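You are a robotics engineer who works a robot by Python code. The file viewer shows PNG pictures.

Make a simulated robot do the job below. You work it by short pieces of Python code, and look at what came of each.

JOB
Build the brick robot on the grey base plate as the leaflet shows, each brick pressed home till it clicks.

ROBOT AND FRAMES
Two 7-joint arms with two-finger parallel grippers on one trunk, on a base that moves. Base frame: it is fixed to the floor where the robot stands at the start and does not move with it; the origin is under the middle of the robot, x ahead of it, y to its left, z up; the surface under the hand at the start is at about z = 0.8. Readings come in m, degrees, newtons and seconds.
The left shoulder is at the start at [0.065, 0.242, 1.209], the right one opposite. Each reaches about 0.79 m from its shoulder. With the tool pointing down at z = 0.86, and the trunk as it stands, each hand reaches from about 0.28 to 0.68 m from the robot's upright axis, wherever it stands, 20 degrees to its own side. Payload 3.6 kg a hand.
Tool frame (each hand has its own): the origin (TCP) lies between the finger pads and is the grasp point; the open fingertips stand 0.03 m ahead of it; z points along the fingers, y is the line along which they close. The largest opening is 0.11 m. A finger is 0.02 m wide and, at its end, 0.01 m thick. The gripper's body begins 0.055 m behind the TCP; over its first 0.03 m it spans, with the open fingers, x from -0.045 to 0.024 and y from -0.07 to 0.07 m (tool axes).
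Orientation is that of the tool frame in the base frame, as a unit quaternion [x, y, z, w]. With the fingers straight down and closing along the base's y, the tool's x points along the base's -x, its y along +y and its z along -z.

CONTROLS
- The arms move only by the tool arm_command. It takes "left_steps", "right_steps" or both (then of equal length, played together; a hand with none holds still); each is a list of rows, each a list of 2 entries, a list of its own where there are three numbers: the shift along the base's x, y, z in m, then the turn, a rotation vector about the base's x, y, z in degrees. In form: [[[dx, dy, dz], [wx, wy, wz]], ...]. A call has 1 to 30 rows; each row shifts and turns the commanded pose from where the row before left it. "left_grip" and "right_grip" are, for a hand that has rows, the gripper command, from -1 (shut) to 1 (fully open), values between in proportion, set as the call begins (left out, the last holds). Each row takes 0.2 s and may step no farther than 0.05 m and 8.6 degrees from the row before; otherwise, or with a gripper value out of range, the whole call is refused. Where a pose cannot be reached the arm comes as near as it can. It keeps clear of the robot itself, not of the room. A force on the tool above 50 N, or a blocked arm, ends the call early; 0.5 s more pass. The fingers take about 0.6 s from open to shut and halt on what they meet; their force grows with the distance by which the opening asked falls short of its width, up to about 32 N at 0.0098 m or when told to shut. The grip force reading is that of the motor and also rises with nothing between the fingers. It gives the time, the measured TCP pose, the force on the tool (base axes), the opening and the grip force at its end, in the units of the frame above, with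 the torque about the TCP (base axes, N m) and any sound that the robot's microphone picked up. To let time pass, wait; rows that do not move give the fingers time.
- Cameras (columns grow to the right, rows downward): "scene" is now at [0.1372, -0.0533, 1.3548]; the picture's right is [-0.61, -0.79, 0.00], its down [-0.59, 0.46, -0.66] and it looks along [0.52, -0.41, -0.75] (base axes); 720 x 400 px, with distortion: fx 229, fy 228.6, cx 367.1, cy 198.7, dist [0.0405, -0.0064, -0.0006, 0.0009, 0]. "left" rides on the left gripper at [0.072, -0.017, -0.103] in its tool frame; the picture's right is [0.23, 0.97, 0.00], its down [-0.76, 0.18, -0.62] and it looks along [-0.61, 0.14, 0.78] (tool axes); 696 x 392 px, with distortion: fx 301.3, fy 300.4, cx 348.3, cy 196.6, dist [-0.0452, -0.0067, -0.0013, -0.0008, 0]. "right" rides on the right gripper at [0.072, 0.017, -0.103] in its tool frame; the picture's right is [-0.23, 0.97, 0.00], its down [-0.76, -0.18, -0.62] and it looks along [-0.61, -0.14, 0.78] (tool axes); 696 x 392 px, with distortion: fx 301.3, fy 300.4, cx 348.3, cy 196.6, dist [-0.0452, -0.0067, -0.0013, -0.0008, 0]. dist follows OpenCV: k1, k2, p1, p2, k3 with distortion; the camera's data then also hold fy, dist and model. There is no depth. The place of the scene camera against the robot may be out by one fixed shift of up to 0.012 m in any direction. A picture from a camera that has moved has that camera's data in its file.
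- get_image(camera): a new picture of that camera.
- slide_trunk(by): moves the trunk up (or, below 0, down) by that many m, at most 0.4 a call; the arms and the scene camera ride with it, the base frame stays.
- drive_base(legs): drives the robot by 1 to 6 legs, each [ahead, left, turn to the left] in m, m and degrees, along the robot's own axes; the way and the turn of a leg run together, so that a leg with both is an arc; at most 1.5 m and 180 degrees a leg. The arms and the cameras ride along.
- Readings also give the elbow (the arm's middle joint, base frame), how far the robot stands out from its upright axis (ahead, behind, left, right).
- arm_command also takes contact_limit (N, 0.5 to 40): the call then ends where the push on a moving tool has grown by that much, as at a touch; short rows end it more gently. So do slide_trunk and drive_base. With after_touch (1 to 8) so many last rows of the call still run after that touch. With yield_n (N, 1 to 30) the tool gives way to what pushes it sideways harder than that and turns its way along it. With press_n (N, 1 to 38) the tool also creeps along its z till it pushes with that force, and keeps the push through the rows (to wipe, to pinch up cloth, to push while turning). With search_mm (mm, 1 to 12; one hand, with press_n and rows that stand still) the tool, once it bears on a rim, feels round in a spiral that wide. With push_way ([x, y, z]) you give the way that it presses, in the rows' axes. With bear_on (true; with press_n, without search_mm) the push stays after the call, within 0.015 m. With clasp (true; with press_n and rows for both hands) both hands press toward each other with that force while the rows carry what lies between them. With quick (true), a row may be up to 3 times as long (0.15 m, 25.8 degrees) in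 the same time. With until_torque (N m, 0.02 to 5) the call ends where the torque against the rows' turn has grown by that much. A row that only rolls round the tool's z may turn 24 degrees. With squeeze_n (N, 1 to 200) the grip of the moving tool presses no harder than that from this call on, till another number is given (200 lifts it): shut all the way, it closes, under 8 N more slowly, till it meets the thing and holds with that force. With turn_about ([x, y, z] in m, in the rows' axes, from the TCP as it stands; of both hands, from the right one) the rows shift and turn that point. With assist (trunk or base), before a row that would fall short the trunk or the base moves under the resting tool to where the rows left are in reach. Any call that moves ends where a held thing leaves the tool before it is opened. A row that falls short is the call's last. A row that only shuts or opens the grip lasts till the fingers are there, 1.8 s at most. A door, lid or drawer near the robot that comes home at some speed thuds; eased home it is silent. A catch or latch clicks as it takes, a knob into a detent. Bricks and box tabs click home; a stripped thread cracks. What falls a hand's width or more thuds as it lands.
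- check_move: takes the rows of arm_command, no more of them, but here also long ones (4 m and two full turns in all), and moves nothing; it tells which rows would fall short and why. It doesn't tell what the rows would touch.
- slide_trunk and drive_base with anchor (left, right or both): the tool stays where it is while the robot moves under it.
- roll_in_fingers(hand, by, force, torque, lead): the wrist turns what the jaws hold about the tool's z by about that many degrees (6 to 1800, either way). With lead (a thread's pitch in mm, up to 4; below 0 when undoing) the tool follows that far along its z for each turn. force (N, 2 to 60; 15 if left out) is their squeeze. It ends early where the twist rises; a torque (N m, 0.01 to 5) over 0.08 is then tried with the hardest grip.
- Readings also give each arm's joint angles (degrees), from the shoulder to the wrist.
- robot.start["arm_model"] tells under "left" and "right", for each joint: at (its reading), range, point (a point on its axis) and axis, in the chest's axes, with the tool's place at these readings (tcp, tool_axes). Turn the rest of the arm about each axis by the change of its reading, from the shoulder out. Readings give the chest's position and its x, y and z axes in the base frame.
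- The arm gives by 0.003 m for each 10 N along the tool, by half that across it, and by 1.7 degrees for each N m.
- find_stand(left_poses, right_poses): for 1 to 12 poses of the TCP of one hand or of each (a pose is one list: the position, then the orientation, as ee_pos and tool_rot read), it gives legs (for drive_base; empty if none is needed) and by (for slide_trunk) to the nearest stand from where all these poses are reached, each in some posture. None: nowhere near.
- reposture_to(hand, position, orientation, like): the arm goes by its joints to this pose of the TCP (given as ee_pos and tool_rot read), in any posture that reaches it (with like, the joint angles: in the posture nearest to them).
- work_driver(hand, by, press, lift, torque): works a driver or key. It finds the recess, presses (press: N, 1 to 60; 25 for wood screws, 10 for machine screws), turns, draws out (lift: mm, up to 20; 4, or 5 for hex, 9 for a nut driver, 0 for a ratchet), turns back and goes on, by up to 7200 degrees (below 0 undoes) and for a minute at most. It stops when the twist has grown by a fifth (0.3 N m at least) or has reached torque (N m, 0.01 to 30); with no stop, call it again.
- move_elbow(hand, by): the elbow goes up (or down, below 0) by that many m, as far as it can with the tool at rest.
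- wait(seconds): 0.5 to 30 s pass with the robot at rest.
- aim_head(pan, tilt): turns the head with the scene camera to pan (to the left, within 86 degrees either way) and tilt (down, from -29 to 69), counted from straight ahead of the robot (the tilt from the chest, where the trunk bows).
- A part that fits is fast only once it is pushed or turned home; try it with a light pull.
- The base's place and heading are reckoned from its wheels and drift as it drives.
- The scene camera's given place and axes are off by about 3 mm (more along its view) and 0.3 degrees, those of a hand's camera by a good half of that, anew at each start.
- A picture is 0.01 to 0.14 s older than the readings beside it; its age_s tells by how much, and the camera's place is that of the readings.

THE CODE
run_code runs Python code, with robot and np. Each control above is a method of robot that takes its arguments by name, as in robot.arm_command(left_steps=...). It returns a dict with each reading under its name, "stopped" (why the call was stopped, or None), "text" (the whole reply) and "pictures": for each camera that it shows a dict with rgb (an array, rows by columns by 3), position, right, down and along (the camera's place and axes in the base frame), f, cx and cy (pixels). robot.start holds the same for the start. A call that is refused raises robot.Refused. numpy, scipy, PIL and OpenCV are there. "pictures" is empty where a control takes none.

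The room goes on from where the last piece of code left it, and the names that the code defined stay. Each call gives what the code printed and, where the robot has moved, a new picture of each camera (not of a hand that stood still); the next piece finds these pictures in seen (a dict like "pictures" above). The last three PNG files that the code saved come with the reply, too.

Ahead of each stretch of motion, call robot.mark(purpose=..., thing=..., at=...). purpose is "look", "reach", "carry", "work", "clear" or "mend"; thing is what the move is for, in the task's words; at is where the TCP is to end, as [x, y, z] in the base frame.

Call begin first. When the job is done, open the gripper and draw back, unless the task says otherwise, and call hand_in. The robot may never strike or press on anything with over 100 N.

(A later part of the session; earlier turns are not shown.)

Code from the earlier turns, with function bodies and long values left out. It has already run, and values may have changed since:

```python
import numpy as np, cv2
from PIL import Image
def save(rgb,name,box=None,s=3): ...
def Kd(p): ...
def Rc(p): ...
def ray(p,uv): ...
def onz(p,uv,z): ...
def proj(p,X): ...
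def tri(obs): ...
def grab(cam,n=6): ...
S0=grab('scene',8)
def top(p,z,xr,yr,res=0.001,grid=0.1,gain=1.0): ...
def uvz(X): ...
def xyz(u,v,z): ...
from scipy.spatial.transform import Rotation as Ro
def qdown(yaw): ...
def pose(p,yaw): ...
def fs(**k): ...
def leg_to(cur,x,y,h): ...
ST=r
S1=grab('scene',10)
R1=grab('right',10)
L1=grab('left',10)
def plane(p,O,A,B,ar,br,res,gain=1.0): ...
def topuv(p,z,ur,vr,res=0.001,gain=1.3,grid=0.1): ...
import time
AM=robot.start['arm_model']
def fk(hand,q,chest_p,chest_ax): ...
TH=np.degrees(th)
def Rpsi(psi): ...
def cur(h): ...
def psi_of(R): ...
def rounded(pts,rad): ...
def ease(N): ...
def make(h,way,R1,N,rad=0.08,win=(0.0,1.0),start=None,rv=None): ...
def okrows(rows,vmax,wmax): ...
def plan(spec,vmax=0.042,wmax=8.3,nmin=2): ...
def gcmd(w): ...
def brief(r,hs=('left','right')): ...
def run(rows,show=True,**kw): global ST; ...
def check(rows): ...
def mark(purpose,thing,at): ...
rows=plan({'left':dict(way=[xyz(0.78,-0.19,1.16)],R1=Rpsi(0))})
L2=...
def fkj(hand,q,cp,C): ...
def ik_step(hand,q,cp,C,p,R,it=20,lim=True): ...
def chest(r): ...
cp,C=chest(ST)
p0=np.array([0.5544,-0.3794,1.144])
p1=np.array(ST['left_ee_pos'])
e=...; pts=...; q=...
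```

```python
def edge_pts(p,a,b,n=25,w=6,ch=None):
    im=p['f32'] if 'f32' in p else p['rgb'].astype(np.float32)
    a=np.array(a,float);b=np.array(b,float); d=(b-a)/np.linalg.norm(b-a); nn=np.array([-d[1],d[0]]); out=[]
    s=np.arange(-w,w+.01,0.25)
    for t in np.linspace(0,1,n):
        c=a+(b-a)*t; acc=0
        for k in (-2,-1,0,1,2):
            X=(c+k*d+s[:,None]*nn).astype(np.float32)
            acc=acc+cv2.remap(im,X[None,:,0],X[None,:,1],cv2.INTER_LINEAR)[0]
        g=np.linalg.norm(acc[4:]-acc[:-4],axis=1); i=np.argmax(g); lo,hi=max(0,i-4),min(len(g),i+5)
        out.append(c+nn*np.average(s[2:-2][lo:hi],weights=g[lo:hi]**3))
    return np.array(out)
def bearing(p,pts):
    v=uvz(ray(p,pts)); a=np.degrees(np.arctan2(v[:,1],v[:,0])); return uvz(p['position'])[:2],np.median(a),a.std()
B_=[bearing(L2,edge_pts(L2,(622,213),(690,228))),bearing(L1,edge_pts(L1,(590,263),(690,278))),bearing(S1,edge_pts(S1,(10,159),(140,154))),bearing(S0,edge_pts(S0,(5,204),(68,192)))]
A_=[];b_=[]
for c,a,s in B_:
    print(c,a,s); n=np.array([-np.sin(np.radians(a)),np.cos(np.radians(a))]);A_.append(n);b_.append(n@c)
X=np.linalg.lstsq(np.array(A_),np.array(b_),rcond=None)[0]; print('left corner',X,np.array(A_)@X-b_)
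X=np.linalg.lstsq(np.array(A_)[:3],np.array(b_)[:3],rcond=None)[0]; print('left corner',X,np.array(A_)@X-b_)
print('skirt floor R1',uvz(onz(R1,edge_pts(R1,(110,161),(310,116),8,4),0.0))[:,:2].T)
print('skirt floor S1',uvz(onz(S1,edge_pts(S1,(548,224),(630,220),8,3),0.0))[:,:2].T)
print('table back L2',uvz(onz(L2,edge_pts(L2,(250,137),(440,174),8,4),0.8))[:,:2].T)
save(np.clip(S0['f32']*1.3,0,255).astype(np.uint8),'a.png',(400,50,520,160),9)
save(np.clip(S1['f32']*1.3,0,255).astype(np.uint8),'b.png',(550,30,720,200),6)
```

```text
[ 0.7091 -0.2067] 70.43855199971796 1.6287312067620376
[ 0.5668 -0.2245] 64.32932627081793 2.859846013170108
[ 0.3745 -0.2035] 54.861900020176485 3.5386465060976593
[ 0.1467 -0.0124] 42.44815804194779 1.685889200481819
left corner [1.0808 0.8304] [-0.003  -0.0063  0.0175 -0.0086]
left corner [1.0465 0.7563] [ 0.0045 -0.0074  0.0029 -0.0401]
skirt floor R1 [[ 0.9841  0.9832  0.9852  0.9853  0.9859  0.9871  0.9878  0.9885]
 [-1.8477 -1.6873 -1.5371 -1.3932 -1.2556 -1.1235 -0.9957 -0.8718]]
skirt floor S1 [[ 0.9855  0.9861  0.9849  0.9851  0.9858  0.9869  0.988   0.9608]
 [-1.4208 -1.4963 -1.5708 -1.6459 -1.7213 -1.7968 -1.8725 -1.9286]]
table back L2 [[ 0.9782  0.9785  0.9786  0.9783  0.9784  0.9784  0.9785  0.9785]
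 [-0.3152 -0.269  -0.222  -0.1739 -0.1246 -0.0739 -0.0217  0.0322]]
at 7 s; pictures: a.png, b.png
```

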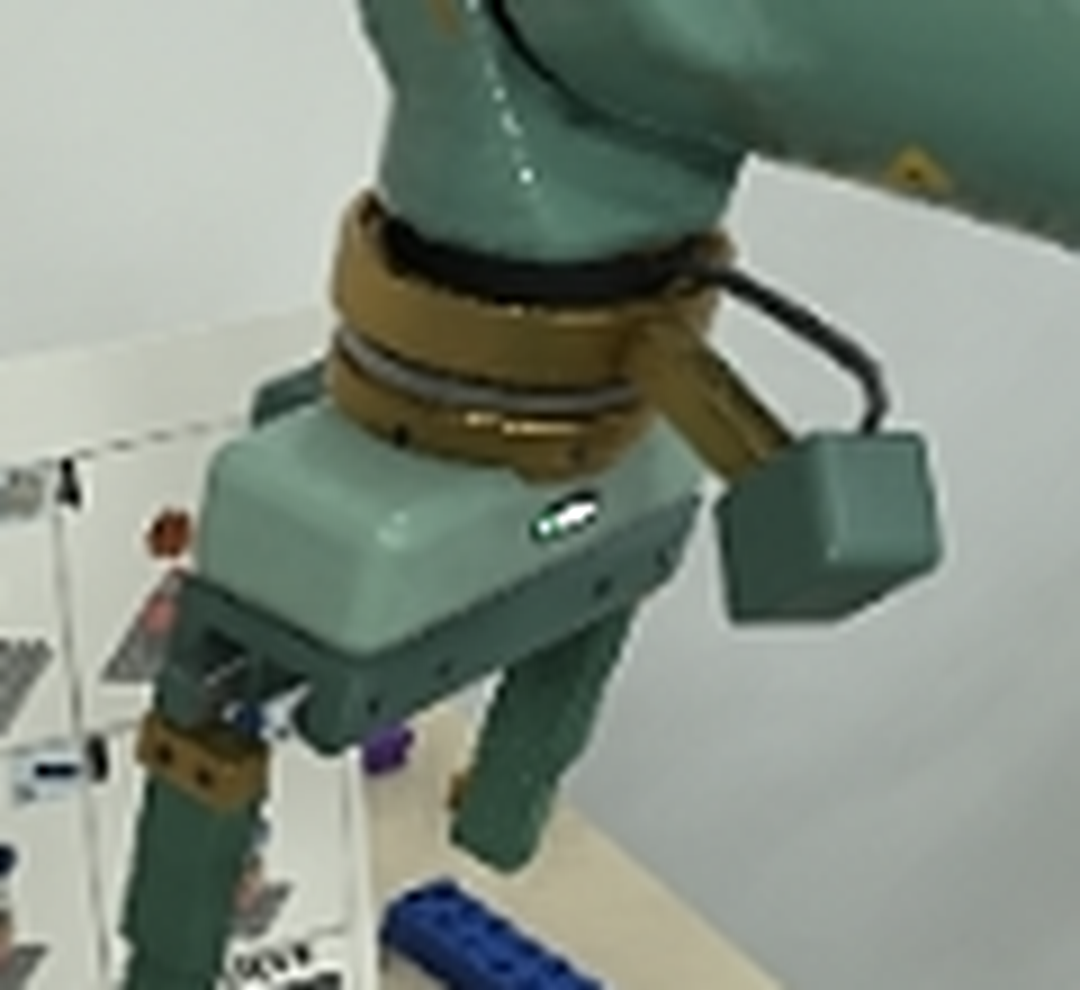

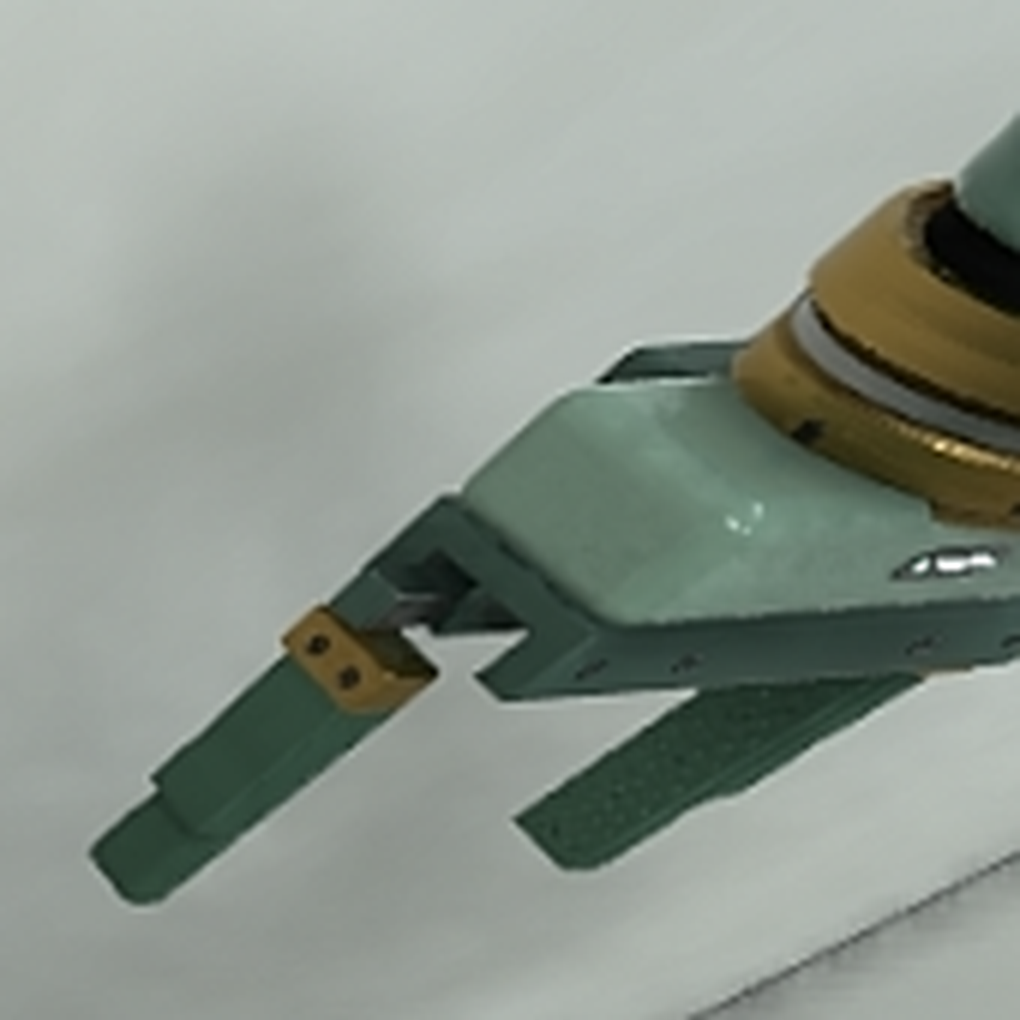

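```python
def chest_at(u,v,h,dz=0):
    Rz=Ro.from_euler('z',h+TH,degrees=True).as_matrix()
    return xyz(u,v,0)+Rz@np.array([0.0445,0.0,1.2115+dz]), Rz@Ro.from_euler('y',7.26,degrees=True).as_matrix()
def spheres(hand,pts,Rt,part='all'):
    c=[];r=[]
    def seg(a,b,ra,rb,n):
        for t in np.linspace(0,1,n): c.append(a+(b-a)*t); r.append(ra+(rb-ra)*t)
    seg(pts[2],pts[3],0.055,0.06,5); seg(pts[3],pts[4],0.06,0.055,3); seg(pts[4],pts[5],0.055,0.047,9)
    T=pts[-1]; sg=-1 if hand=='left' else 1
    loc=[((0,0,-0.16),0.045),((0,0,-0.135),0.043),((0,0,-0.11),0.04),((0.08,0.02*sg,-0.112),0.034),((0.06,0.015*sg,-0.15),0.02),((-0.025,0.015,-0.085),0.024),((-0.025,-0.015,-0.085),0.024)]
    for y in (-0.04,-0.02,0,0.02,0.04):
        for z in (-0.072,-0.095): loc.append(((0,y,z),0.03))
    for y in (-0.03,0.03):
        for z in (-0.03,0,0.02): loc.append(((0,y,z),0.013))
    for l,rr in loc: c.append(T+Rt@np.array(l)); r.append(rr)
    return uvz(np.array(c)),np.array(r)
LB=np.array([0.583,0.8]); LT=np.array([0.735,1.072]); LV=(-0.472,-0.036); WALL=0.995
def clearance(hand,pts,Rt):
    c,r=spheres(hand,pts,Rt)
    d=LT-LB; Ln=np.linalg.norm(d); d=d/Ln
    w=c[:,[0,2]]-LB; t=np.clip(w@d,0,Ln); e=np.linalg.norm(w-t[:,None]*d,axis=1)
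    dv=np.maximum(0,np.maximum(LV[0]-c[:,1],c[:,1]-LV[1]))
    return (np.hypot(e,dv)-0.004-r).min(), (WALL-c[:,0]-r).min()
def jm(hand,q):
    rg=np.array(AM[hand]['range']); return np.minimum(q-rg[:,0],rg[:,1]-q).min()
def swivels(hand,q0,cp,C,p,R,step=8,n=14):
    pts,Rt,_=fkj(hand,q0,cp,C); q=np.array(q0,float); p0=pts[-1]; rv=Ro.from_matrix(R@Rt.T).as_rotvec()
    for f in np.linspace(0,1,7)[1:]:
        q,e,pts=ik_step(hand,q,cp,C,p0+(p-p0)*f,Ro.from_rotvec(rv*f).as_matrix()@Rt,it=4 if f<1 else 25,lim=False)
    if e>1e-3: return []
    out=[(q,pts)]
    for sg in (1,-1):
        qq=q.copy(); prev=None
        for k in range(n):
            _,_,J=fkj(hand,qq,cp,C); nv=np.linalg.svd(J)[2][-1]
            nv=nv*sg*np.sign(nv[2]) if prev is None else nv*np.sign(nv@prev)
            prev=nv; qq,e,pts=ik_step(hand,qq+step*nv,cp,C,p,R,it=4,lim=False)
            out=out+[(qq,pts)] if sg>0 else [(qq,pts)]+out
    return out
QR=[90,50,-70,90,140,-120,60]; QL=[90,50,-70,90,140,-120,60]
def best(hand,stand,u,v,z,psi,verbose=False):
    cp,C=chest_at(*stand); R=Rpsi(psi).as_matrix()
    sw=swivels(hand,QR if hand=='right' else QL,cp,C,xyz(u,v,z),R)
    res=[(clearance(hand,pts,R)[0],jm(hand,q),q,pts) for q,pts in sw]
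    res=[x for x in res if x[1]>3]
    if verbose:
        for c,m,q,pts in res: print(round(c,3),round(m),np.round(q),uvz(pts[3]))
    if not res: return None
    b=max(res,key=lambda x:min(x[0],0.06)+x[1]*1e-4); return round(b[0],3),int(b[1]),int(b[2][3])
TR={'blkA':(0.493,-0.416,0.87,73),'blkB':(0.845,-0.417,0.837,47),'or1':(0.828,-0.242,0.837,55),'or2':(0.91,-0.558,0.837,60),'wh5':(0.926,-0.48,0.837,-17),'footR':(0.483,-0.284,0.88,3),'orR':(0.5,-0.284,0.92,3),'b8':(0.657,-0.57,0.837,9),'yelN':(0.487,-0.53,0.87,110),'yelTop':(0.5,-0.30,1.01,93)}
TL={'sl1':(0.497,-0.065,0.837,10),'sl2':(0.62,0.215,0.837,-20),'wh1':(0.526,0.06,0.837,-30),'wh2':(0.69,0.124,0.837,-22),'footR':(0.467,-0.284,0.87,3)}
t0=time.time()
for stand in [(0.25,-0.33,35),(0.27,-0.35,25),(0.27,-0.38,35),(0.28,-0.33,15)]:
    print(stand,{k:best('right',stand,*v) for k,v in TR.items()},'\n   L',{k:best('left',stand,*v) for k,v in TL.items()})
print(time.time()-t0)
```

```text
(0.25, -0.33, 35) {'blkA': None, 'blkB': (np.float64(0.03), 5, 94), 'or1': (np.float64(0.024), 11, 80), 'or2': (np.float64(0.111), 66, 76), 'wh5': (np.float64(0.071), 66, 72), 'footR': None, 'orR': None, 'b8': (np.float64(0.025), 11, 132), 'yelN': None, 'yelTop': None} 
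   L {'sl1': (np.float64(0.066), 31, 112), 'sl2': (np.float64(0.182), 39, 41), 'wh1': (np.float64(0.085), 45, 98), 'wh2': (np.float64(0.09), 22, 24), 'footR': (np.float64(0.108), 17, 111)}
(0.27, -0.35, 25) {'blkA': None, 'blkB': (np.float64(0.032), 6, 88), 'or1': (np.float64(0.016), 7, 67), 'or2': (np.float64(0.12), 65, 74), 'wh5': (np.float64(0.078), 65, 67), 'footR': None, 'orR': None, 'b8': (np.float64(0.025), 10, 133), 'yelN': None, 'yelTop': None} 
   L {'sl1': (np.float64(0.066), 18, 125), 'sl2': (np.float64(0.182), 62, 64), 'wh1': (np.float64(0.085), 32, 111), 'wh2': (np.float64(0.09), 52, 60), 'footR': (np.float64(0.108), 20, 123)}
(0.27, -0.38, 35) {'blkA': None, 'blkB': (np.float64(0.041), 4, 96), 'or1': (np.float64(0.028), 16, 76), 'or2': (np.float64(0.128), 59, 84), 'wh5': (np.float64(0.094), 66, 77), 'footR': None, 'orR': None, 'b8': (np.float64(0.025), 5, 138), 'yelN': None, 'yelTop': None} 
   L {'sl1': (np.float64(0.066), 28, 115), 'sl2': (np.float64(0.182), 28, 30), 'wh1': (np.float64(0.085), 46, 97), 'wh2': (np.float64(0.09), 15, 17), 'footR': (np.float64(0.108), 23, 120)}
(0.28, -0.33, 15) {'blkA': None, 'blkB': (np.float64(0.025), 3, 80), 'or1': (np.float64(0.002), 7, 58), 'or2': (np.float64(0.113), 62, 64), 'wh5': (np.float64(0.067), 54, 56), 'footR': None, 'orR': (np.float64(0.103), 10, 132), 'b8': (np.float64(0.025), 15, 128), 'yelN': None, 'yelTop': (np.float64(0.063), 4, 139)} 
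   L {'sl1': (np.float64(0.066), 9, 134), 'sl2': (np.float64(0.182), 60, 83), 'wh1': (np.float64(0.085), 20, 123), 'wh2': (np.float64(0.09), 62, 81), 'footR': (np.float64(0.108), 15, 128)}
4.868336915969849
at 7 s; pictures: none, as the robot has not moved
```

```python
def chest_at(u,v,h,dz=0):
    Rz=Ro.from_euler('z',h+TH,degrees=True).as_matrix()
    k=np.clip(1-dz/0.15,0,3)
    return xyz(u,v,0)+Rz@np.array([0.0445*k,0.0,1.2115+dz]), Rz@Ro.from_euler('y',7.26*k,degrees=True).as_matrix()
def sdist(hand,stand,T):
    cp,C=chest_at(*stand); s=cp+C@np.array(AM[hand]['point'][1])
    return {k:np.linalg.norm(xyz(t[0],t[1],t[2]+0.19)-s) for k,t in T.items()}
TR2={k:TR[k] for k in ('blkA','blkB','or1','or2','footR','orR')}
c=[]
for u in (0.2,0.23,0.26,0.28):
  for v in np.arange(-0.55,-0.1,0.04):
    for h in range(0,75,10):
      for dz in (0,0.05,0.1,0.15):
        d=sdist('right',(u,v,h,dz),TR2)
        if min(d.values())>0.262 and max(d.values())<0.585: c.append((u,round(v,2),h,dz))
print(len(c))
t0=time.time(); res=[]
for s in c:
    a=best('right',s,*TR['or1'])
    if a and a[0]>0.02: res.append((s,a))
    if time.time()-t0>50: print('cut');break
res.sort(key=lambda x:-x[1][0])
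for s,a in res[:40]:
    print([float(x) for x in s],a, {k:round(float(x),3) for k,x in sdist('right',s,TR2).items()},'L',[round(float(x),2) for x in sdist('left',s,TL).values()])
```

```text
115
[0.28, -0.35, 70.0, 0.15] (np.float64(0.042), 52, 82) {'blkA': 0.303, 'blkB': 0.471, 'or1': 0.491, 'or2': 0.538, 'footR': 0.321, 'orR': 0.284} L [0.58, 0.8, 0.65, 0.81, 0.51]
[0.28, -0.31, 70.0, 0.15] (np.float64(0.042), 55, 86) {'blkA': 0.305, 'blkB': 0.473, 'or1': 0.478, 'or2': 0.55, 'footR': 0.307, 'orR': 0.268} L [0.57, 0.78, 0.63, 0.79, 0.51]
[0.28, -0.55, 70.0, 0.05] (np.float64(0.041), 55, 73) {'blkA': 0.265, 'blkB': 0.432, 'or1': 0.515, 'or2': 0.452, 'footR': 0.36, 'orR': 0.339} L [0.6, 0.87, 0.7, 0.86, 0.47]
[0.28, -0.47, 70.0, 0.1] (np.float64(0.041), 59, 77) {'blkA': 0.273, 'blkB': 0.445, 'or1': 0.504, 'or2': 0.485, 'footR': 0.339, 'orR': 0.311} L [0.59, 0.85, 0.68, 0.84, 0.48]
[0.28, -0.39, 70.0, 0.15] (np.float64(0.041), 42, 77) {'blkA': 0.305, 'blkB': 0.473, 'or1': 0.506, 'or2': 0.529, 'footR': 0.339, 'orR': 0.304} L [0.59, 0.82, 0.67, 0.82, 0.51]
[0.28, -0.31, 60.0, 0.15] (np.float64(0.04), 25, 79) {'blkA': 0.302, 'blkB': 0.482, 'or1': 0.5, 'or2': 0.549, 'footR': 0.32, 'orR': 0.283} L [0.55, 0.74, 0.6, 0.76, 0.5]
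[0.28, -0.27, 60.0, 0.15] (np.float64(0.04), 29, 83) {'blkA': 0.305, 'blkB': 0.483, 'or1': 0.488, 'or2': 0.561, 'footR': 0.306, 'orR': 0.267} L [0.54, 0.72, 0.59, 0.74, 0.51]
[0.26, -0.31, 70.0, 0.15] (np.float64(0.039), 43, 81) {'blkA': 0.305, 'blkB': 0.487, 'or1': 0.491, 'or2': 0.565, 'footR': 0.306, 'orR': 0.268} L [0.59, 0.79, 0.65, 0.8, 0.53]
[0.28, -0.51, 70.0, 0.1] (np.float64(0.039), 48, 69) {'blkA': 0.291, 'blkB': 0.456, 'or1': 0.527, 'or2': 0.484, 'footR': 0.368, 'orR': 0.342} L [0.61, 0.87, 0.71, 0.86, 0.49]
[0.28, -0.43, 70.0, 0.15] (np.float64(0.039), 45, 70) {'blkA': 0.312, 'blkB': 0.477, 'or1': 0.524, 'or2': 0.523, 'footR': 0.361, 'orR': 0.328} L [0.61, 0.85, 0.69, 0.85, 0.51]
[0.26, -0.35, 70.0, 0.15] (np.float64(0.038), 41, 77) {'blkA': 0.302, 'blkB': 0.485, 'or1': 0.504, 'or2': 0.553, 'footR': 0.32, 'orR': 0.284} L [0.6, 0.82, 0.67, 0.82, 0.52]
[0.28, -0.51, 60.0, 0.05] (np.float64(0.038), 42, 70) {'blkA': 0.265, 'blkB': 0.44, 'or1': 0.523, 'or2': 0.461, 'footR': 0.36, 'orR': 0.34} L [0.54, 0.8, 0.64, 0.79, 0.43]
[0.28, -0.43, 60.0, 0.1] (np.float64(0.038), 41, 74) {'blkA': 0.272, 'blkB': 0.454, 'or1': 0.512, 'or2': 0.495, 'footR': 0.339, 'orR': 0.311} L [0.54, 0.78, 0.62, 0.78, 0.45]
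[0.28, -0.35, 60.0, 0.15] (np.float64(0.038), 27, 73) {'blkA': 0.304, 'blkB': 0.483, 'or1': 0.515, 'or2': 0.54, 'footR': 0.338, 'orR': 0.304} L [0.55, 0.77, 0.62, 0.77, 0.5]
[0.26, -0.47, 70.0, 0.1] (np.float64(0.037), 41, 73) {'blkA': 0.272, 'blkB': 0.46, 'or1': 0.516, 'or2': 0.501, 'footR': 0.338, 'orR': 0.31} L [0.61, 0.86, 0.7, 0.85, 0.5]
[0.26, -0.27, 60.0, 0.15] (np.float64(0.037), 12, 78) {'blkA': 0.305, 'blkB': 0.498, 'or1': 0.501, 'or2': 0.576, 'footR': 0.305, 'orR': 0.268} L [0.55, 0.74, 0.6, 0.76, 0.53]
[0.28, -0.23, 50.0, 0.15] (np.float64(0.037), 3, 78) {'blkA': 0.306, 'blkB': 0.499, 'or1': 0.501, 'or2': 0.578, 'footR': 0.304, 'orR': 0.267} L [0.51, 0.67, 0.55, 0.7, 0.52]
[0.26, -0.39, 70.0, 0.15] (np.float64(0.036), 43, 72) {'blkA': 0.304, 'blkB': 0.487, 'or1': 0.519, 'or2': 0.544, 'footR': 0.338, 'orR': 0.304} L [0.61, 0.84, 0.69, 0.84, 0.52]
[0.28, -0.47, 60.0, 0.1] (np.float64(0.036), 30, 66) {'blkA': 0.29, 'blkB': 0.465, 'or1': 0.535, 'or2': 0.494, 'footR': 0.368, 'orR': 0.342} L [0.56, 0.81, 0.65, 0.8, 0.46]
[0.26, -0.55, 70.0, 0.05] (np.float64(0.035), 43, 69) {'blkA': 0.263, 'blkB': 0.447, 'or1': 0.527, 'or2': 0.469, 'footR': 0.358, 'orR': 0.338} L [0.62, 0.89, 0.72, 0.87, 0.48]
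[0.26, -0.31, 60.0, 0.15] (np.float64(0.035), 20, 74) {'blkA': 0.302, 'blkB': 0.496, 'or1': 0.513, 'or2': 0.565, 'footR': 0.319, 'orR': 0.284} L [0.56, 0.76, 0.62, 0.77, 0.52]
[0.28, -0.47, 70.0, 0.15] (np.float64(0.035), 46, 62) {'blkA': 0.325, 'blkB': 0.486, 'or1': 0.544, 'or2': 0.519, 'footR': 0.386, 'orR': 0.355} L [0.63, 0.88, 0.72, 0.87, 0.51]
[0.28, -0.39, 60.0, 0.15] (np.float64(0.035), 34, 66) {'blkA': 0.312, 'blkB': 0.488, 'or1': 0.533, 'or2': 0.534, 'footR': 0.36, 'orR': 0.328} L [0.57, 0.79, 0.64, 0.79, 0.49]
[0.28, -0.27, 50.0, 0.15] (np.float64(0.035), 10, 74) {'blkA': 0.302, 'blkB': 0.497, 'or1': 0.513, 'or2': 0.567, 'footR': 0.318, 'orR': 0.283} L [0.52, 0.69, 0.56, 0.71, 0.5]
[0.26, -0.51, 70.0, 0.1] (np.float64(0.034), 30, 64) {'blkA': 0.29, 'blkB': 0.47, 'or1': 0.539, 'or2': 0.5, 'footR': 0.367, 'orR': 0.342} L [0.63, 0.89, 0.72, 0.88, 0.5]
[0.26, -0.43, 60.0, 0.1] (np.float64(0.034), 30, 70) {'blkA': 0.272, 'blkB': 0.469, 'or1': 0.525, 'or2': 0.511, 'footR': 0.338, 'orR': 0.311} L [0.56, 0.79, 0.64, 0.79, 0.47]
[0.28, -0.39, 50.0, 0.1] (np.float64(0.034), 24, 70) {'blkA': 0.271, 'blkB': 0.468, 'or1': 0.523, 'or2': 0.511, 'footR': 0.337, 'orR': 0.31} L [0.5, 0.72, 0.57, 0.72, 0.44]
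[0.26, -0.43, 70.0, 0.15] (np.float64(0.033), 46, 65) {'blkA': 0.312, 'blkB': 0.492, 'or1': 0.536, 'or2': 0.538, 'footR': 0.36, 'orR': 0.328} L [0.63, 0.86, 0.71, 0.86, 0.53]
[0.26, -0.35, 60.0, 0.15] (np.float64(0.033), 28, 68) {'blkA': 0.305, 'blkB': 0.498, 'or1': 0.528, 'or2': 0.556, 'footR': 0.338, 'orR': 0.305} L [0.57, 0.78, 0.63, 0.79, 0.51]
[0.28, -0.55, 70.0, 0.1] (np.float64(0.033), 42, 58) {'blkA': 0.313, 'blkB': 0.47, 'or1': 0.552, 'or2': 0.485, 'footR': 0.399, 'orR': 0.375} L [0.64, 0.9, 0.73, 0.89, 0.5]
[0.28, -0.47, 50.0, 0.05] (np.float64(0.033), 30, 67) {'blkA': 0.264, 'blkB': 0.453, 'or1': 0.533, 'or2': 0.476, 'footR': 0.359, 'orR': 0.339} L [0.49, 0.73, 0.57, 0.73, 0.4]
[0.28, -0.31, 50.0, 0.15] (np.float64(0.033), 17, 69) {'blkA': 0.304, 'blkB': 0.498, 'or1': 0.528, 'or2': 0.557, 'footR': 0.336, 'orR': 0.303} L [0.52, 0.71, 0.57, 0.72, 0.49]
[0.26, -0.51, 60.0, 0.05] (np.float64(0.032), 31, 66) {'blkA': 0.264, 'blkB': 0.455, 'or1': 0.535, 'or2': 0.478, 'footR': 0.359, 'orR': 0.339} L [0.56, 0.82, 0.65, 0.81, 0.44]
[0.28, -0.55, 60.0, 0.05] (np.float64(0.032), 31, 59) {'blkA': 0.293, 'blkB': 0.457, 'or1': 0.55, 'or2': 0.465, 'footR': 0.395, 'orR': 0.376} L [0.57, 0.83, 0.66, 0.82, 0.43]
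[0.28, -0.43, 60.0, 0.15] (np.float64(0.031), 29, 58) {'blkA': 0.324, 'blkB': 0.496, 'or1': 0.553, 'or2': 0.531, 'footR': 0.385, 'orR': 0.355} L [0.58, 0.81, 0.66, 0.81, 0.49]
[0.23, -0.35, 70.0, 0.15] (np.float64(0.03), 42, 70) {'blkA': 0.303, 'blkB': 0.508, 'or1': 0.524, 'or2': 0.576, 'footR': 0.32, 'orR': 0.286} L [0.62, 0.84, 0.69, 0.85, 0.55]
[0.26, -0.47, 70.0, 0.15] (np.float64(0.03), 35, 56) {'blkA': 0.324, 'blkB': 0.499, 'or1': 0.556, 'or2': 0.535, 'footR': 0.385, 'orR': 0.355} L [0.64, 0.89, 0.73, 0.88, 0.53]
[0.26, -0.39, 60.0, 0.15] (np.float64(0.03), 29, 61) {'blkA': 0.312, 'blkB': 0.502, 'or1': 0.545, 'or2': 0.55, 'footR': 0.36, 'orR': 0.329} L [0.58, 0.8, 0.65, 0.81, 0.51]
[0.26, -0.27, 50.0, 0.15] (np.float64(0.03), 12, 69) {'blkA': 0.304, 'blkB': 0.512, 'or1': 0.527, 'or2': 0.582, 'footR': 0.319, 'orR': 0.285} L [0.53, 0.7, 0.57, 0.72, 0.52]
[0.28, -0.43, 50.0, 0.1] (np.float64(0.03), 19, 61) {'blkA': 0.289, 'blkB': 0.479, 'or1': 0.545, 'or2': 0.509, 'footR': 0.366, 'orR': 0.341} L [0.51, 0.74, 0.59, 0.74, 0.43]
at 7 s; pictures: none, as the robot has not moved
```

```python
print('leg',uvz(onz(S0,[(447,290),(265,372)],0.0)))
TRa={'blkB':TR['blkB'],'or2':TR['or2'],'wh5':TR['wh5'],'footL':(0.484,-0.22,0.88,3),'orR':TR['orR'],'b8':TR['b8'],'yelTop':(0.501,-0.299,1.0,93),'blkA':TR['blkA']}
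TLa={k:TL[k] for k in ('sl2','wh2','footR')}
res=[]
for u in (0.24,0.26,0.28):
  for v in np.arange(-0.39,-0.2,0.02):
    for h in range(0,55,5):
      for dz in (0,0.05,0.1):
        s=(u,round(float(v),2),h,dz); d=sdist('right',s,TRa); dl=sdist('left',s,TLa); dd=dict(d); a=dd.pop('blkA'); y=dd.pop('yelTop')
        if min(dd.values())>0.265 and max(d.values())<0.585 and max(dl.values())<0.588:
            b=best('right',s,*TR['blkB'])
            if b: res.append((s,b,d,dl))
res.sort(key=lambda x:-x[1][0]); print(len(res))
for s,b,d,dl in res[:25]: print(s,b,{k:round(float(x),3) for k,x in d.items()},[round(float(x),3) for x in dl.values()])
```

```text
leg [[ 0.4347 -0.6227  0.    ]
 [ 0.4311  0.3873  0.    ]]
59
(0.28, -0.39, 30, 0) (np.float64(0.042), 5, 93) {'blkB': 0.455, 'or2': 0.489, 'wh5': 0.512, 'footL': 0.375, 'orR': 0.303, 'b8': 0.271, 'yelTop': 0.273, 'blkA': 0.216} [0.574, 0.578, 0.323]
(0.28, -0.37, 30, 0) (np.float64(0.04), 5, 94) {'blkB': 0.449, 'or2': 0.489, 'wh5': 0.509, 'footL': 0.357, 'orR': 0.285, 'b8': 0.272, 'yelTop': 0.253, 'blkA': 0.202} [0.562, 0.569, 0.332]
(0.28, -0.35, 30, 0) (np.float64(0.039), 5, 96) {'blkB': 0.444, 'or2': 0.49, 'wh5': 0.506, 'footL': 0.339, 'orR': 0.266, 'b8': 0.275, 'yelTop': 0.233, 'blkA': 0.19} [0.55, 0.56, 0.342]
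(0.28, -0.33, 30, 0.05) (np.float64(0.037), 4, 87) {'blkB': 0.475, 'or2': 0.524, 'wh5': 0.537, 'footL': 0.353, 'orR': 0.281, 'b8': 0.321, 'yelTop': 0.234, 'blkA': 0.229} [0.571, 0.584, 0.382]
(0.28, -0.37, 25, 0) (np.float64(0.036), 6, 89) {'blkB': 0.467, 'or2': 0.504, 'wh5': 0.526, 'footL': 0.372, 'orR': 0.301, 'b8': 0.284, 'yelTop': 0.271, 'blkA': 0.215} [0.544, 0.549, 0.319]
(0.28, -0.35, 25, 0) (np.float64(0.035), 6, 91) {'blkB': 0.462, 'or2': 0.505, 'wh5': 0.523, 'footL': 0.354, 'orR': 0.283, 'b8': 0.285, 'yelTop': 0.251, 'blkA': 0.202} [0.532, 0.54, 0.329]
(0.26, -0.37, 30, 0) (np.float64(0.034), 6, 89) {'blkB': 0.466, 'or2': 0.508, 'wh5': 0.527, 'footL': 0.359, 'orR': 0.289, 'b8': 0.287, 'yelTop': 0.257, 'blkA': 0.207} [0.577, 0.585, 0.348]
(0.28, -0.37, 25, 0.05) (np.float64(0.033), 5, 78) {'blkB': 0.502, 'or2': 0.537, 'wh5': 0.558, 'footL': 0.401, 'orR': 0.33, 'b8': 0.328, 'yelTop': 0.288, 'blkA': 0.26} [0.576, 0.581, 0.352]
(0.28, -0.35, 25, 0.05) (np.float64(0.033), 5, 80) {'blkB': 0.497, 'or2': 0.537, 'wh5': 0.555, 'footL': 0.384, 'orR': 0.313, 'b8': 0.329, 'yelTop': 0.269, 'blkA': 0.249} [0.564, 0.573, 0.361]
(0.26, -0.35, 30, 0) (np.float64(0.032), 6, 91) {'blkB': 0.461, 'or2': 0.509, 'wh5': 0.525, 'footL': 0.341, 'orR': 0.27, 'b8': 0.29, 'yelTop': 0.238, 'blkA': 0.195} [0.565, 0.577, 0.357]
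(0.28, -0.39, 25, 0) (np.float64(0.032), 56, 87) {'blkB': 0.474, 'or2': 0.505, 'wh5': 0.529, 'footL': 0.39, 'orR': 0.32, 'b8': 0.284, 'yelTop': 0.29, 'blkA': 0.229} [0.557, 0.558, 0.309]
(0.28, -0.33, 25, 0.05) (np.float64(0.032), 5, 81) {'blkB': 0.492, 'or2': 0.538, 'wh5': 0.553, 'footL': 0.367, 'orR': 0.296, 'b8': 0.331, 'yelTop': 0.251, 'blkA': 0.239} [0.553, 0.565, 0.371]
(0.28, -0.31, 25, 0.05) (np.float64(0.031), 5, 83) {'blkB': 0.488, 'or2': 0.539, 'wh5': 0.552, 'footL': 0.35, 'orR': 0.28, 'b8': 0.334, 'yelTop': 0.233, 'blkA': 0.23} [0.542, 0.558, 0.382]
(0.28, -0.35, 20, 0) (np.float64(0.03), 7, 85) {'blkB': 0.48, 'or2': 0.52, 'wh5': 0.541, 'footL': 0.368, 'orR': 0.299, 'b8': 0.297, 'yelTop': 0.269, 'blkA': 0.216} [0.514, 0.521, 0.316]
(0.26, -0.37, 25, 0) (np.float64(0.029), 7, 84) {'blkB': 0.485, 'or2': 0.523, 'wh5': 0.544, 'footL': 0.375, 'orR': 0.306, 'b8': 0.299, 'yelTop': 0.276, 'blkA': 0.221} [0.558, 0.565, 0.333]
(0.28, -0.33, 20, 0) (np.float64(0.029), 7, 87) {'blkB': 0.475, 'or2': 0.521, 'wh5': 0.538, 'footL': 0.35, 'orR': 0.281, 'b8': 0.299, 'yelTop': 0.25, 'blkA': 0.204} [0.502, 0.512, 0.328]
(0.26, -0.35, 25, 0) (np.float64(0.028), 7, 85) {'blkB': 0.479, 'or2': 0.523, 'wh5': 0.542, 'footL': 0.357, 'orR': 0.288, 'b8': 0.3, 'yelTop': 0.257, 'blkA': 0.209} [0.546, 0.557, 0.344]
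(0.26, -0.33, 25, 0) (np.float64(0.027), 7, 87) {'blkB': 0.474, 'or2': 0.524, 'wh5': 0.54, 'footL': 0.339, 'orR': 0.27, 'b8': 0.303, 'yelTop': 0.238, 'blkA': 0.197} [0.535, 0.549, 0.354]
(0.28, -0.39, 20, 0) (np.float64(0.027), 59, 81) {'blkB': 0.493, 'or2': 0.522, 'wh5': 0.548, 'footL': 0.405, 'orR': 0.336, 'b8': 0.298, 'yelTop': 0.307, 'blkA': 0.244} [0.54, 0.539, 0.295]
(0.28, -0.37, 20, 0.05) (np.float64(0.027), 6, 71) {'blkB': 0.521, 'or2': 0.553, 'wh5': 0.576, 'footL': 0.414, 'orR': 0.344, 'b8': 0.341, 'yelTop': 0.304, 'blkA': 0.272} [0.559, 0.562, 0.339]
(0.28, -0.35, 20, 0.05) (np.float64(0.027), 6, 73) {'blkB': 0.515, 'or2': 0.553, 'wh5': 0.573, 'footL': 0.397, 'orR': 0.327, 'b8': 0.341, 'yelTop': 0.286, 'blkA': 0.261} [0.547, 0.554, 0.349]
(0.28, -0.33, 20, 0.05) (np.float64(0.027), 6, 75) {'blkB': 0.51, 'or2': 0.553, 'wh5': 0.571, 'footL': 0.38, 'orR': 0.311, 'b8': 0.342, 'yelTop': 0.268, 'blkA': 0.25} [0.535, 0.546, 0.36]
(0.26, -0.33, 25, 0.05) (np.float64(0.026), 6, 76) {'blkB': 0.509, 'or2': 0.556, 'wh5': 0.571, 'footL': 0.37, 'orR': 0.302, 'b8': 0.345, 'yelTop': 0.258, 'blkA': 0.245} [0.567, 0.581, 0.384]
(0.28, -0.39, 20, 0.05) (np.float64(0.026), 6, 69) {'blkB': 0.528, 'or2': 0.555, 'wh5': 0.58, 'footL': 0.432, 'orR': 0.362, 'b8': 0.342, 'yelTop': 0.323, 'blkA': 0.285} [0.571, 0.572, 0.33]
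(0.28, -0.37, 20, 0) (np.float64(0.026), 60, 83) {'blkB': 0.487, 'or2': 0.521, 'wh5': 0.544, 'footL': 0.386, 'orR': 0.317, 'b8': 0.297, 'yelTop': 0.288, 'blkA': 0.229} [0.527, 0.53, 0.305]
at 7 s; pictures: none, as the robot has not moved
```

```python
print(ST['stands out'])
mark('reach','black 2x4 brick',xyz(0.493,-0.417,0.885))
r=robot.slide_trunk(by=0.06,anchor='both'); ST=r; brief(r); print(r['chest axes'],r['chest position'],r['robot x, y, heading'],r['stands out'])
rows=plan({'right':dict(way=[xyz(0.505,-0.44,0.95),xyz(0.493,-0.417,0.882)],R1=Rpsi(73),win=(0,0.9))})
if check(rows):
    r=run(rows,right_grip=gcmd(0.052))
    R2=grab('right',8)
    save(np.clip(R2['f32']*1.5,0,255).astype(np.uint8),'a.png',(150,0,550,280),4)
```

```text
[0.607, 0.281, 0.298, 0.618]
t 8.6 stopped None chest [ 0.2581 -0.1975  1.2706] trunk [-0.385, 0.378]
  left [ 0.7807 -0.1896  1.1594] psi 0.08 lean [-0.15  0.21] gap 0.1097 gf 0.0 F [-0.2  0.2 -0.2] T [-0.02  0.05  0.  ] 
    q [104.0, 0.4, -90.2, 53.4, 137.0, -117.5, 92.3] elb [0.585  0.018  1.3181]
  right [ 0.605  -0.625   1.0666] psi 0.53 lean [-0.11 -0.02] gap 0.1102 gf 0.0 F [0.8 0.  0.6] T [0.   0.03 0.01] 
    q [49.5, 81.9, -43.2, 114.4, 123.9, -115.4, 68.1] elb [ 0.3439 -0.7435  1.2391]
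[[0.9583, -0.2735, -0.0835], [0.2744, 0.9616, 0.0002], [0.0802, -0.0231, 0.9965]] [0.1918, -0.2623, 1.2706] [0.1641, -0.2533, -15.9] [0.607, 0.281, 0.298, 0.616]
14 rows: every row is in reach
t 12.0 stopped None chest [ 0.2577 -0.1974  1.2707] trunk [-0.385, 0.378]
  right [ 0.4922 -0.4163  0.8806] psi 72.86 lean [-0.16  0.  ] gap 0.0522 gf 0.1 F [-0.1  0.3 -0.1] T [ 0.02 -0.05  0.  ] 
    q [27.2, 54.7, -61.9, 133.4, 79.8, -110.7, 32.1] elb [ 0.3733 -0.6784  1.0866]
  * right joints allow a turn about the tool's z of : [140.0, -200.0]
at 12 s; pictures: scene, right, a.png
```

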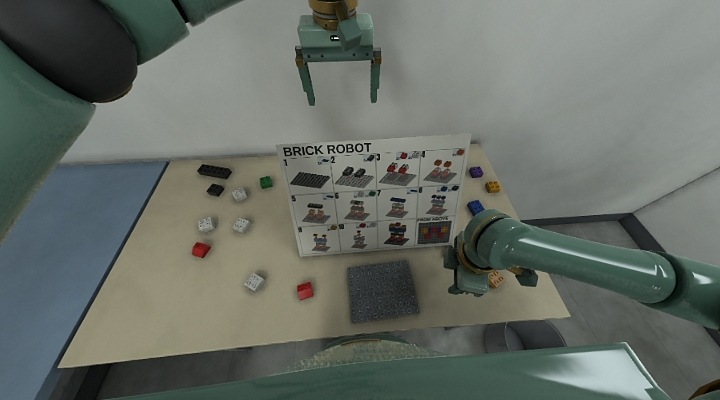

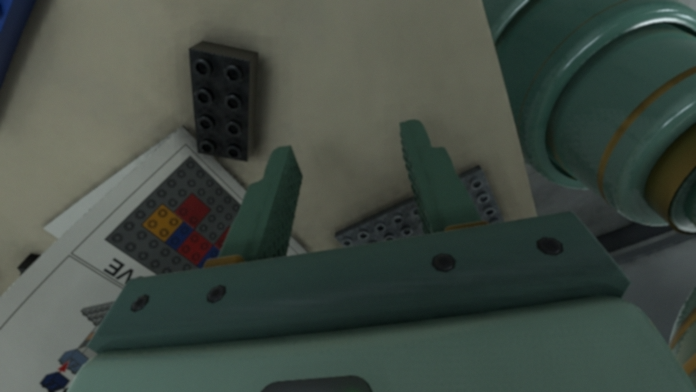

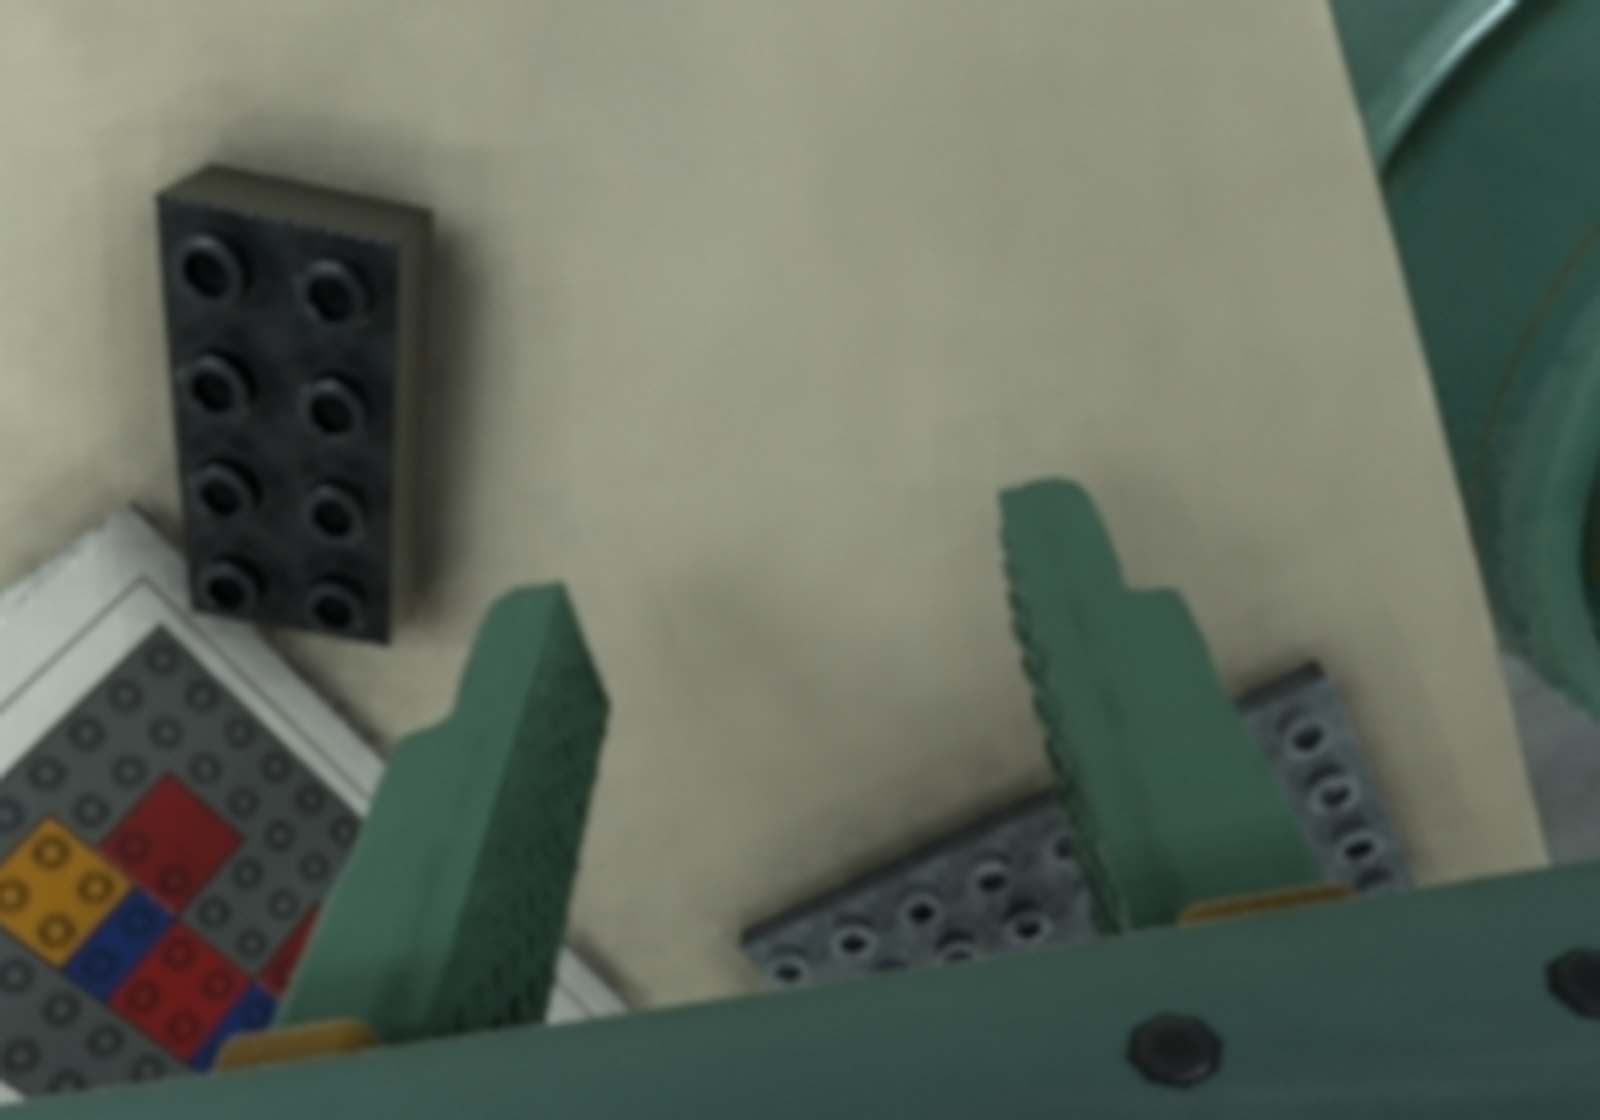

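```python
f=lambda x,y:(150+x/4,y/4)
print('brick top',uvz(onz(R2,[f(160,198),f(398,244),f(388,645),f(193,610)],0.819)))
print('plate',uvz(onz(R2,[f(1322,670),f(742,942)],0.804)))
print('leaflet corner',uvz(onz(R2,[f(132,510)],0.805)))
print({k:v for k,v in R2.items() if k not in('rgb','f32')})
S2=grab('scene',8)
Image.fromarray(np.r_[topuv(S1,0.819,(0.37,0.75),(-0.7,-0.1),0.0005,1.4,0.05)]).save('a.png')
Image.fromarray(topuv(S2,0.819,(0.37,0.75),(-0.7,-0.1),0.0005,1.4,0.05)).save('b.png')
Image.fromarray(topuv(R2,0.819,(0.37,0.75),(-0.7,-0.1),0.0005,1.4,0.05)).save('c.png')
print(ST['text'])
```

```text
brick top [[ 0.5421 -0.4915  0.819 ]
 [ 0.5197 -0.4712  0.819 ]
 [ 0.5622 -0.4257  0.819 ]
 [ 0.5845 -0.4464  0.819 ]]
plate [[ 0.4324 -0.3327  0.804 ]
 [ 0.5577 -0.3267  0.804 ]]
leaflet corner [[ 0.5899 -0.4617  0.805 ]]
{'position': array([ 0.3013, -0.5897,  0.9832]), 'right': array([-0.6853,  0.7282,  0.0023]), 'down': array([0.5714, 0.5356, 0.6217]), 'along': array([ 0.4515,  0.4274, -0.7832]), 'f': 301.3, 'cx': 348.3, 'cy': 196.6, 'fy': 300.4, 'dist': array([-0.0452, -0.0067, -0.0013, -0.0008,  0.    ]), 'model': 'radial', 'age_s': 0.044}
time_s: 12.0
left_ee_pos: [0.6956, -0.4031, 1.16]
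left_tool_rot: [0.142, 0.99, 0.002, -0.001]
left_contact_force: [0.0, 0.2, 0.0]
left_wrist_torque: [0.01, 0.0, -0.02]
left_finger_gap: 0.1097
left_finger_force: 0.0
left_joint angles: [104.0, 0.5, -90.2, 53.4, 137.0, -117.5, 92.3]
left_elbow: [0.5673, -0.144, 1.3168]
right_ee_pos: [0.3546, -0.5383, 0.8806]
right_tool_rot: [-0.473, 0.881, 0.001, -0.001]
right_contact_force: [0.0, 0.3, -0.1]
right_wrist_torque: [0.01, -0.05, 0.0]
right_finger_gap: 0.0522
right_finger_force: 0.1
right_joint angles: [27.2, 54.7, -61.9, 133.4, 79.8, -110.7, 32.1]
right_elbow: [0.1666, -0.7562, 1.0866]
right joints allow a turn about the tool's z of: [140.0, -200.0]
trunk travel left (down, up): [-0.385, 0.378]
robot x, y, heading: [0.1641, -0.2533, -15.9]
stands out: [0.607, 0.281, 0.298, 0.553]
chest position: [0.1915, -0.2621, 1.2707]
chest axes: [[0.9583, -0.2735, -0.0831], [0.2744, 0.9616, 0.0002], [0.0799, -0.023, 0.9965]]
head pan, tilt: [-5.1, 56.1]
at 12 s; pictures: a.png, b.png, c.png
```

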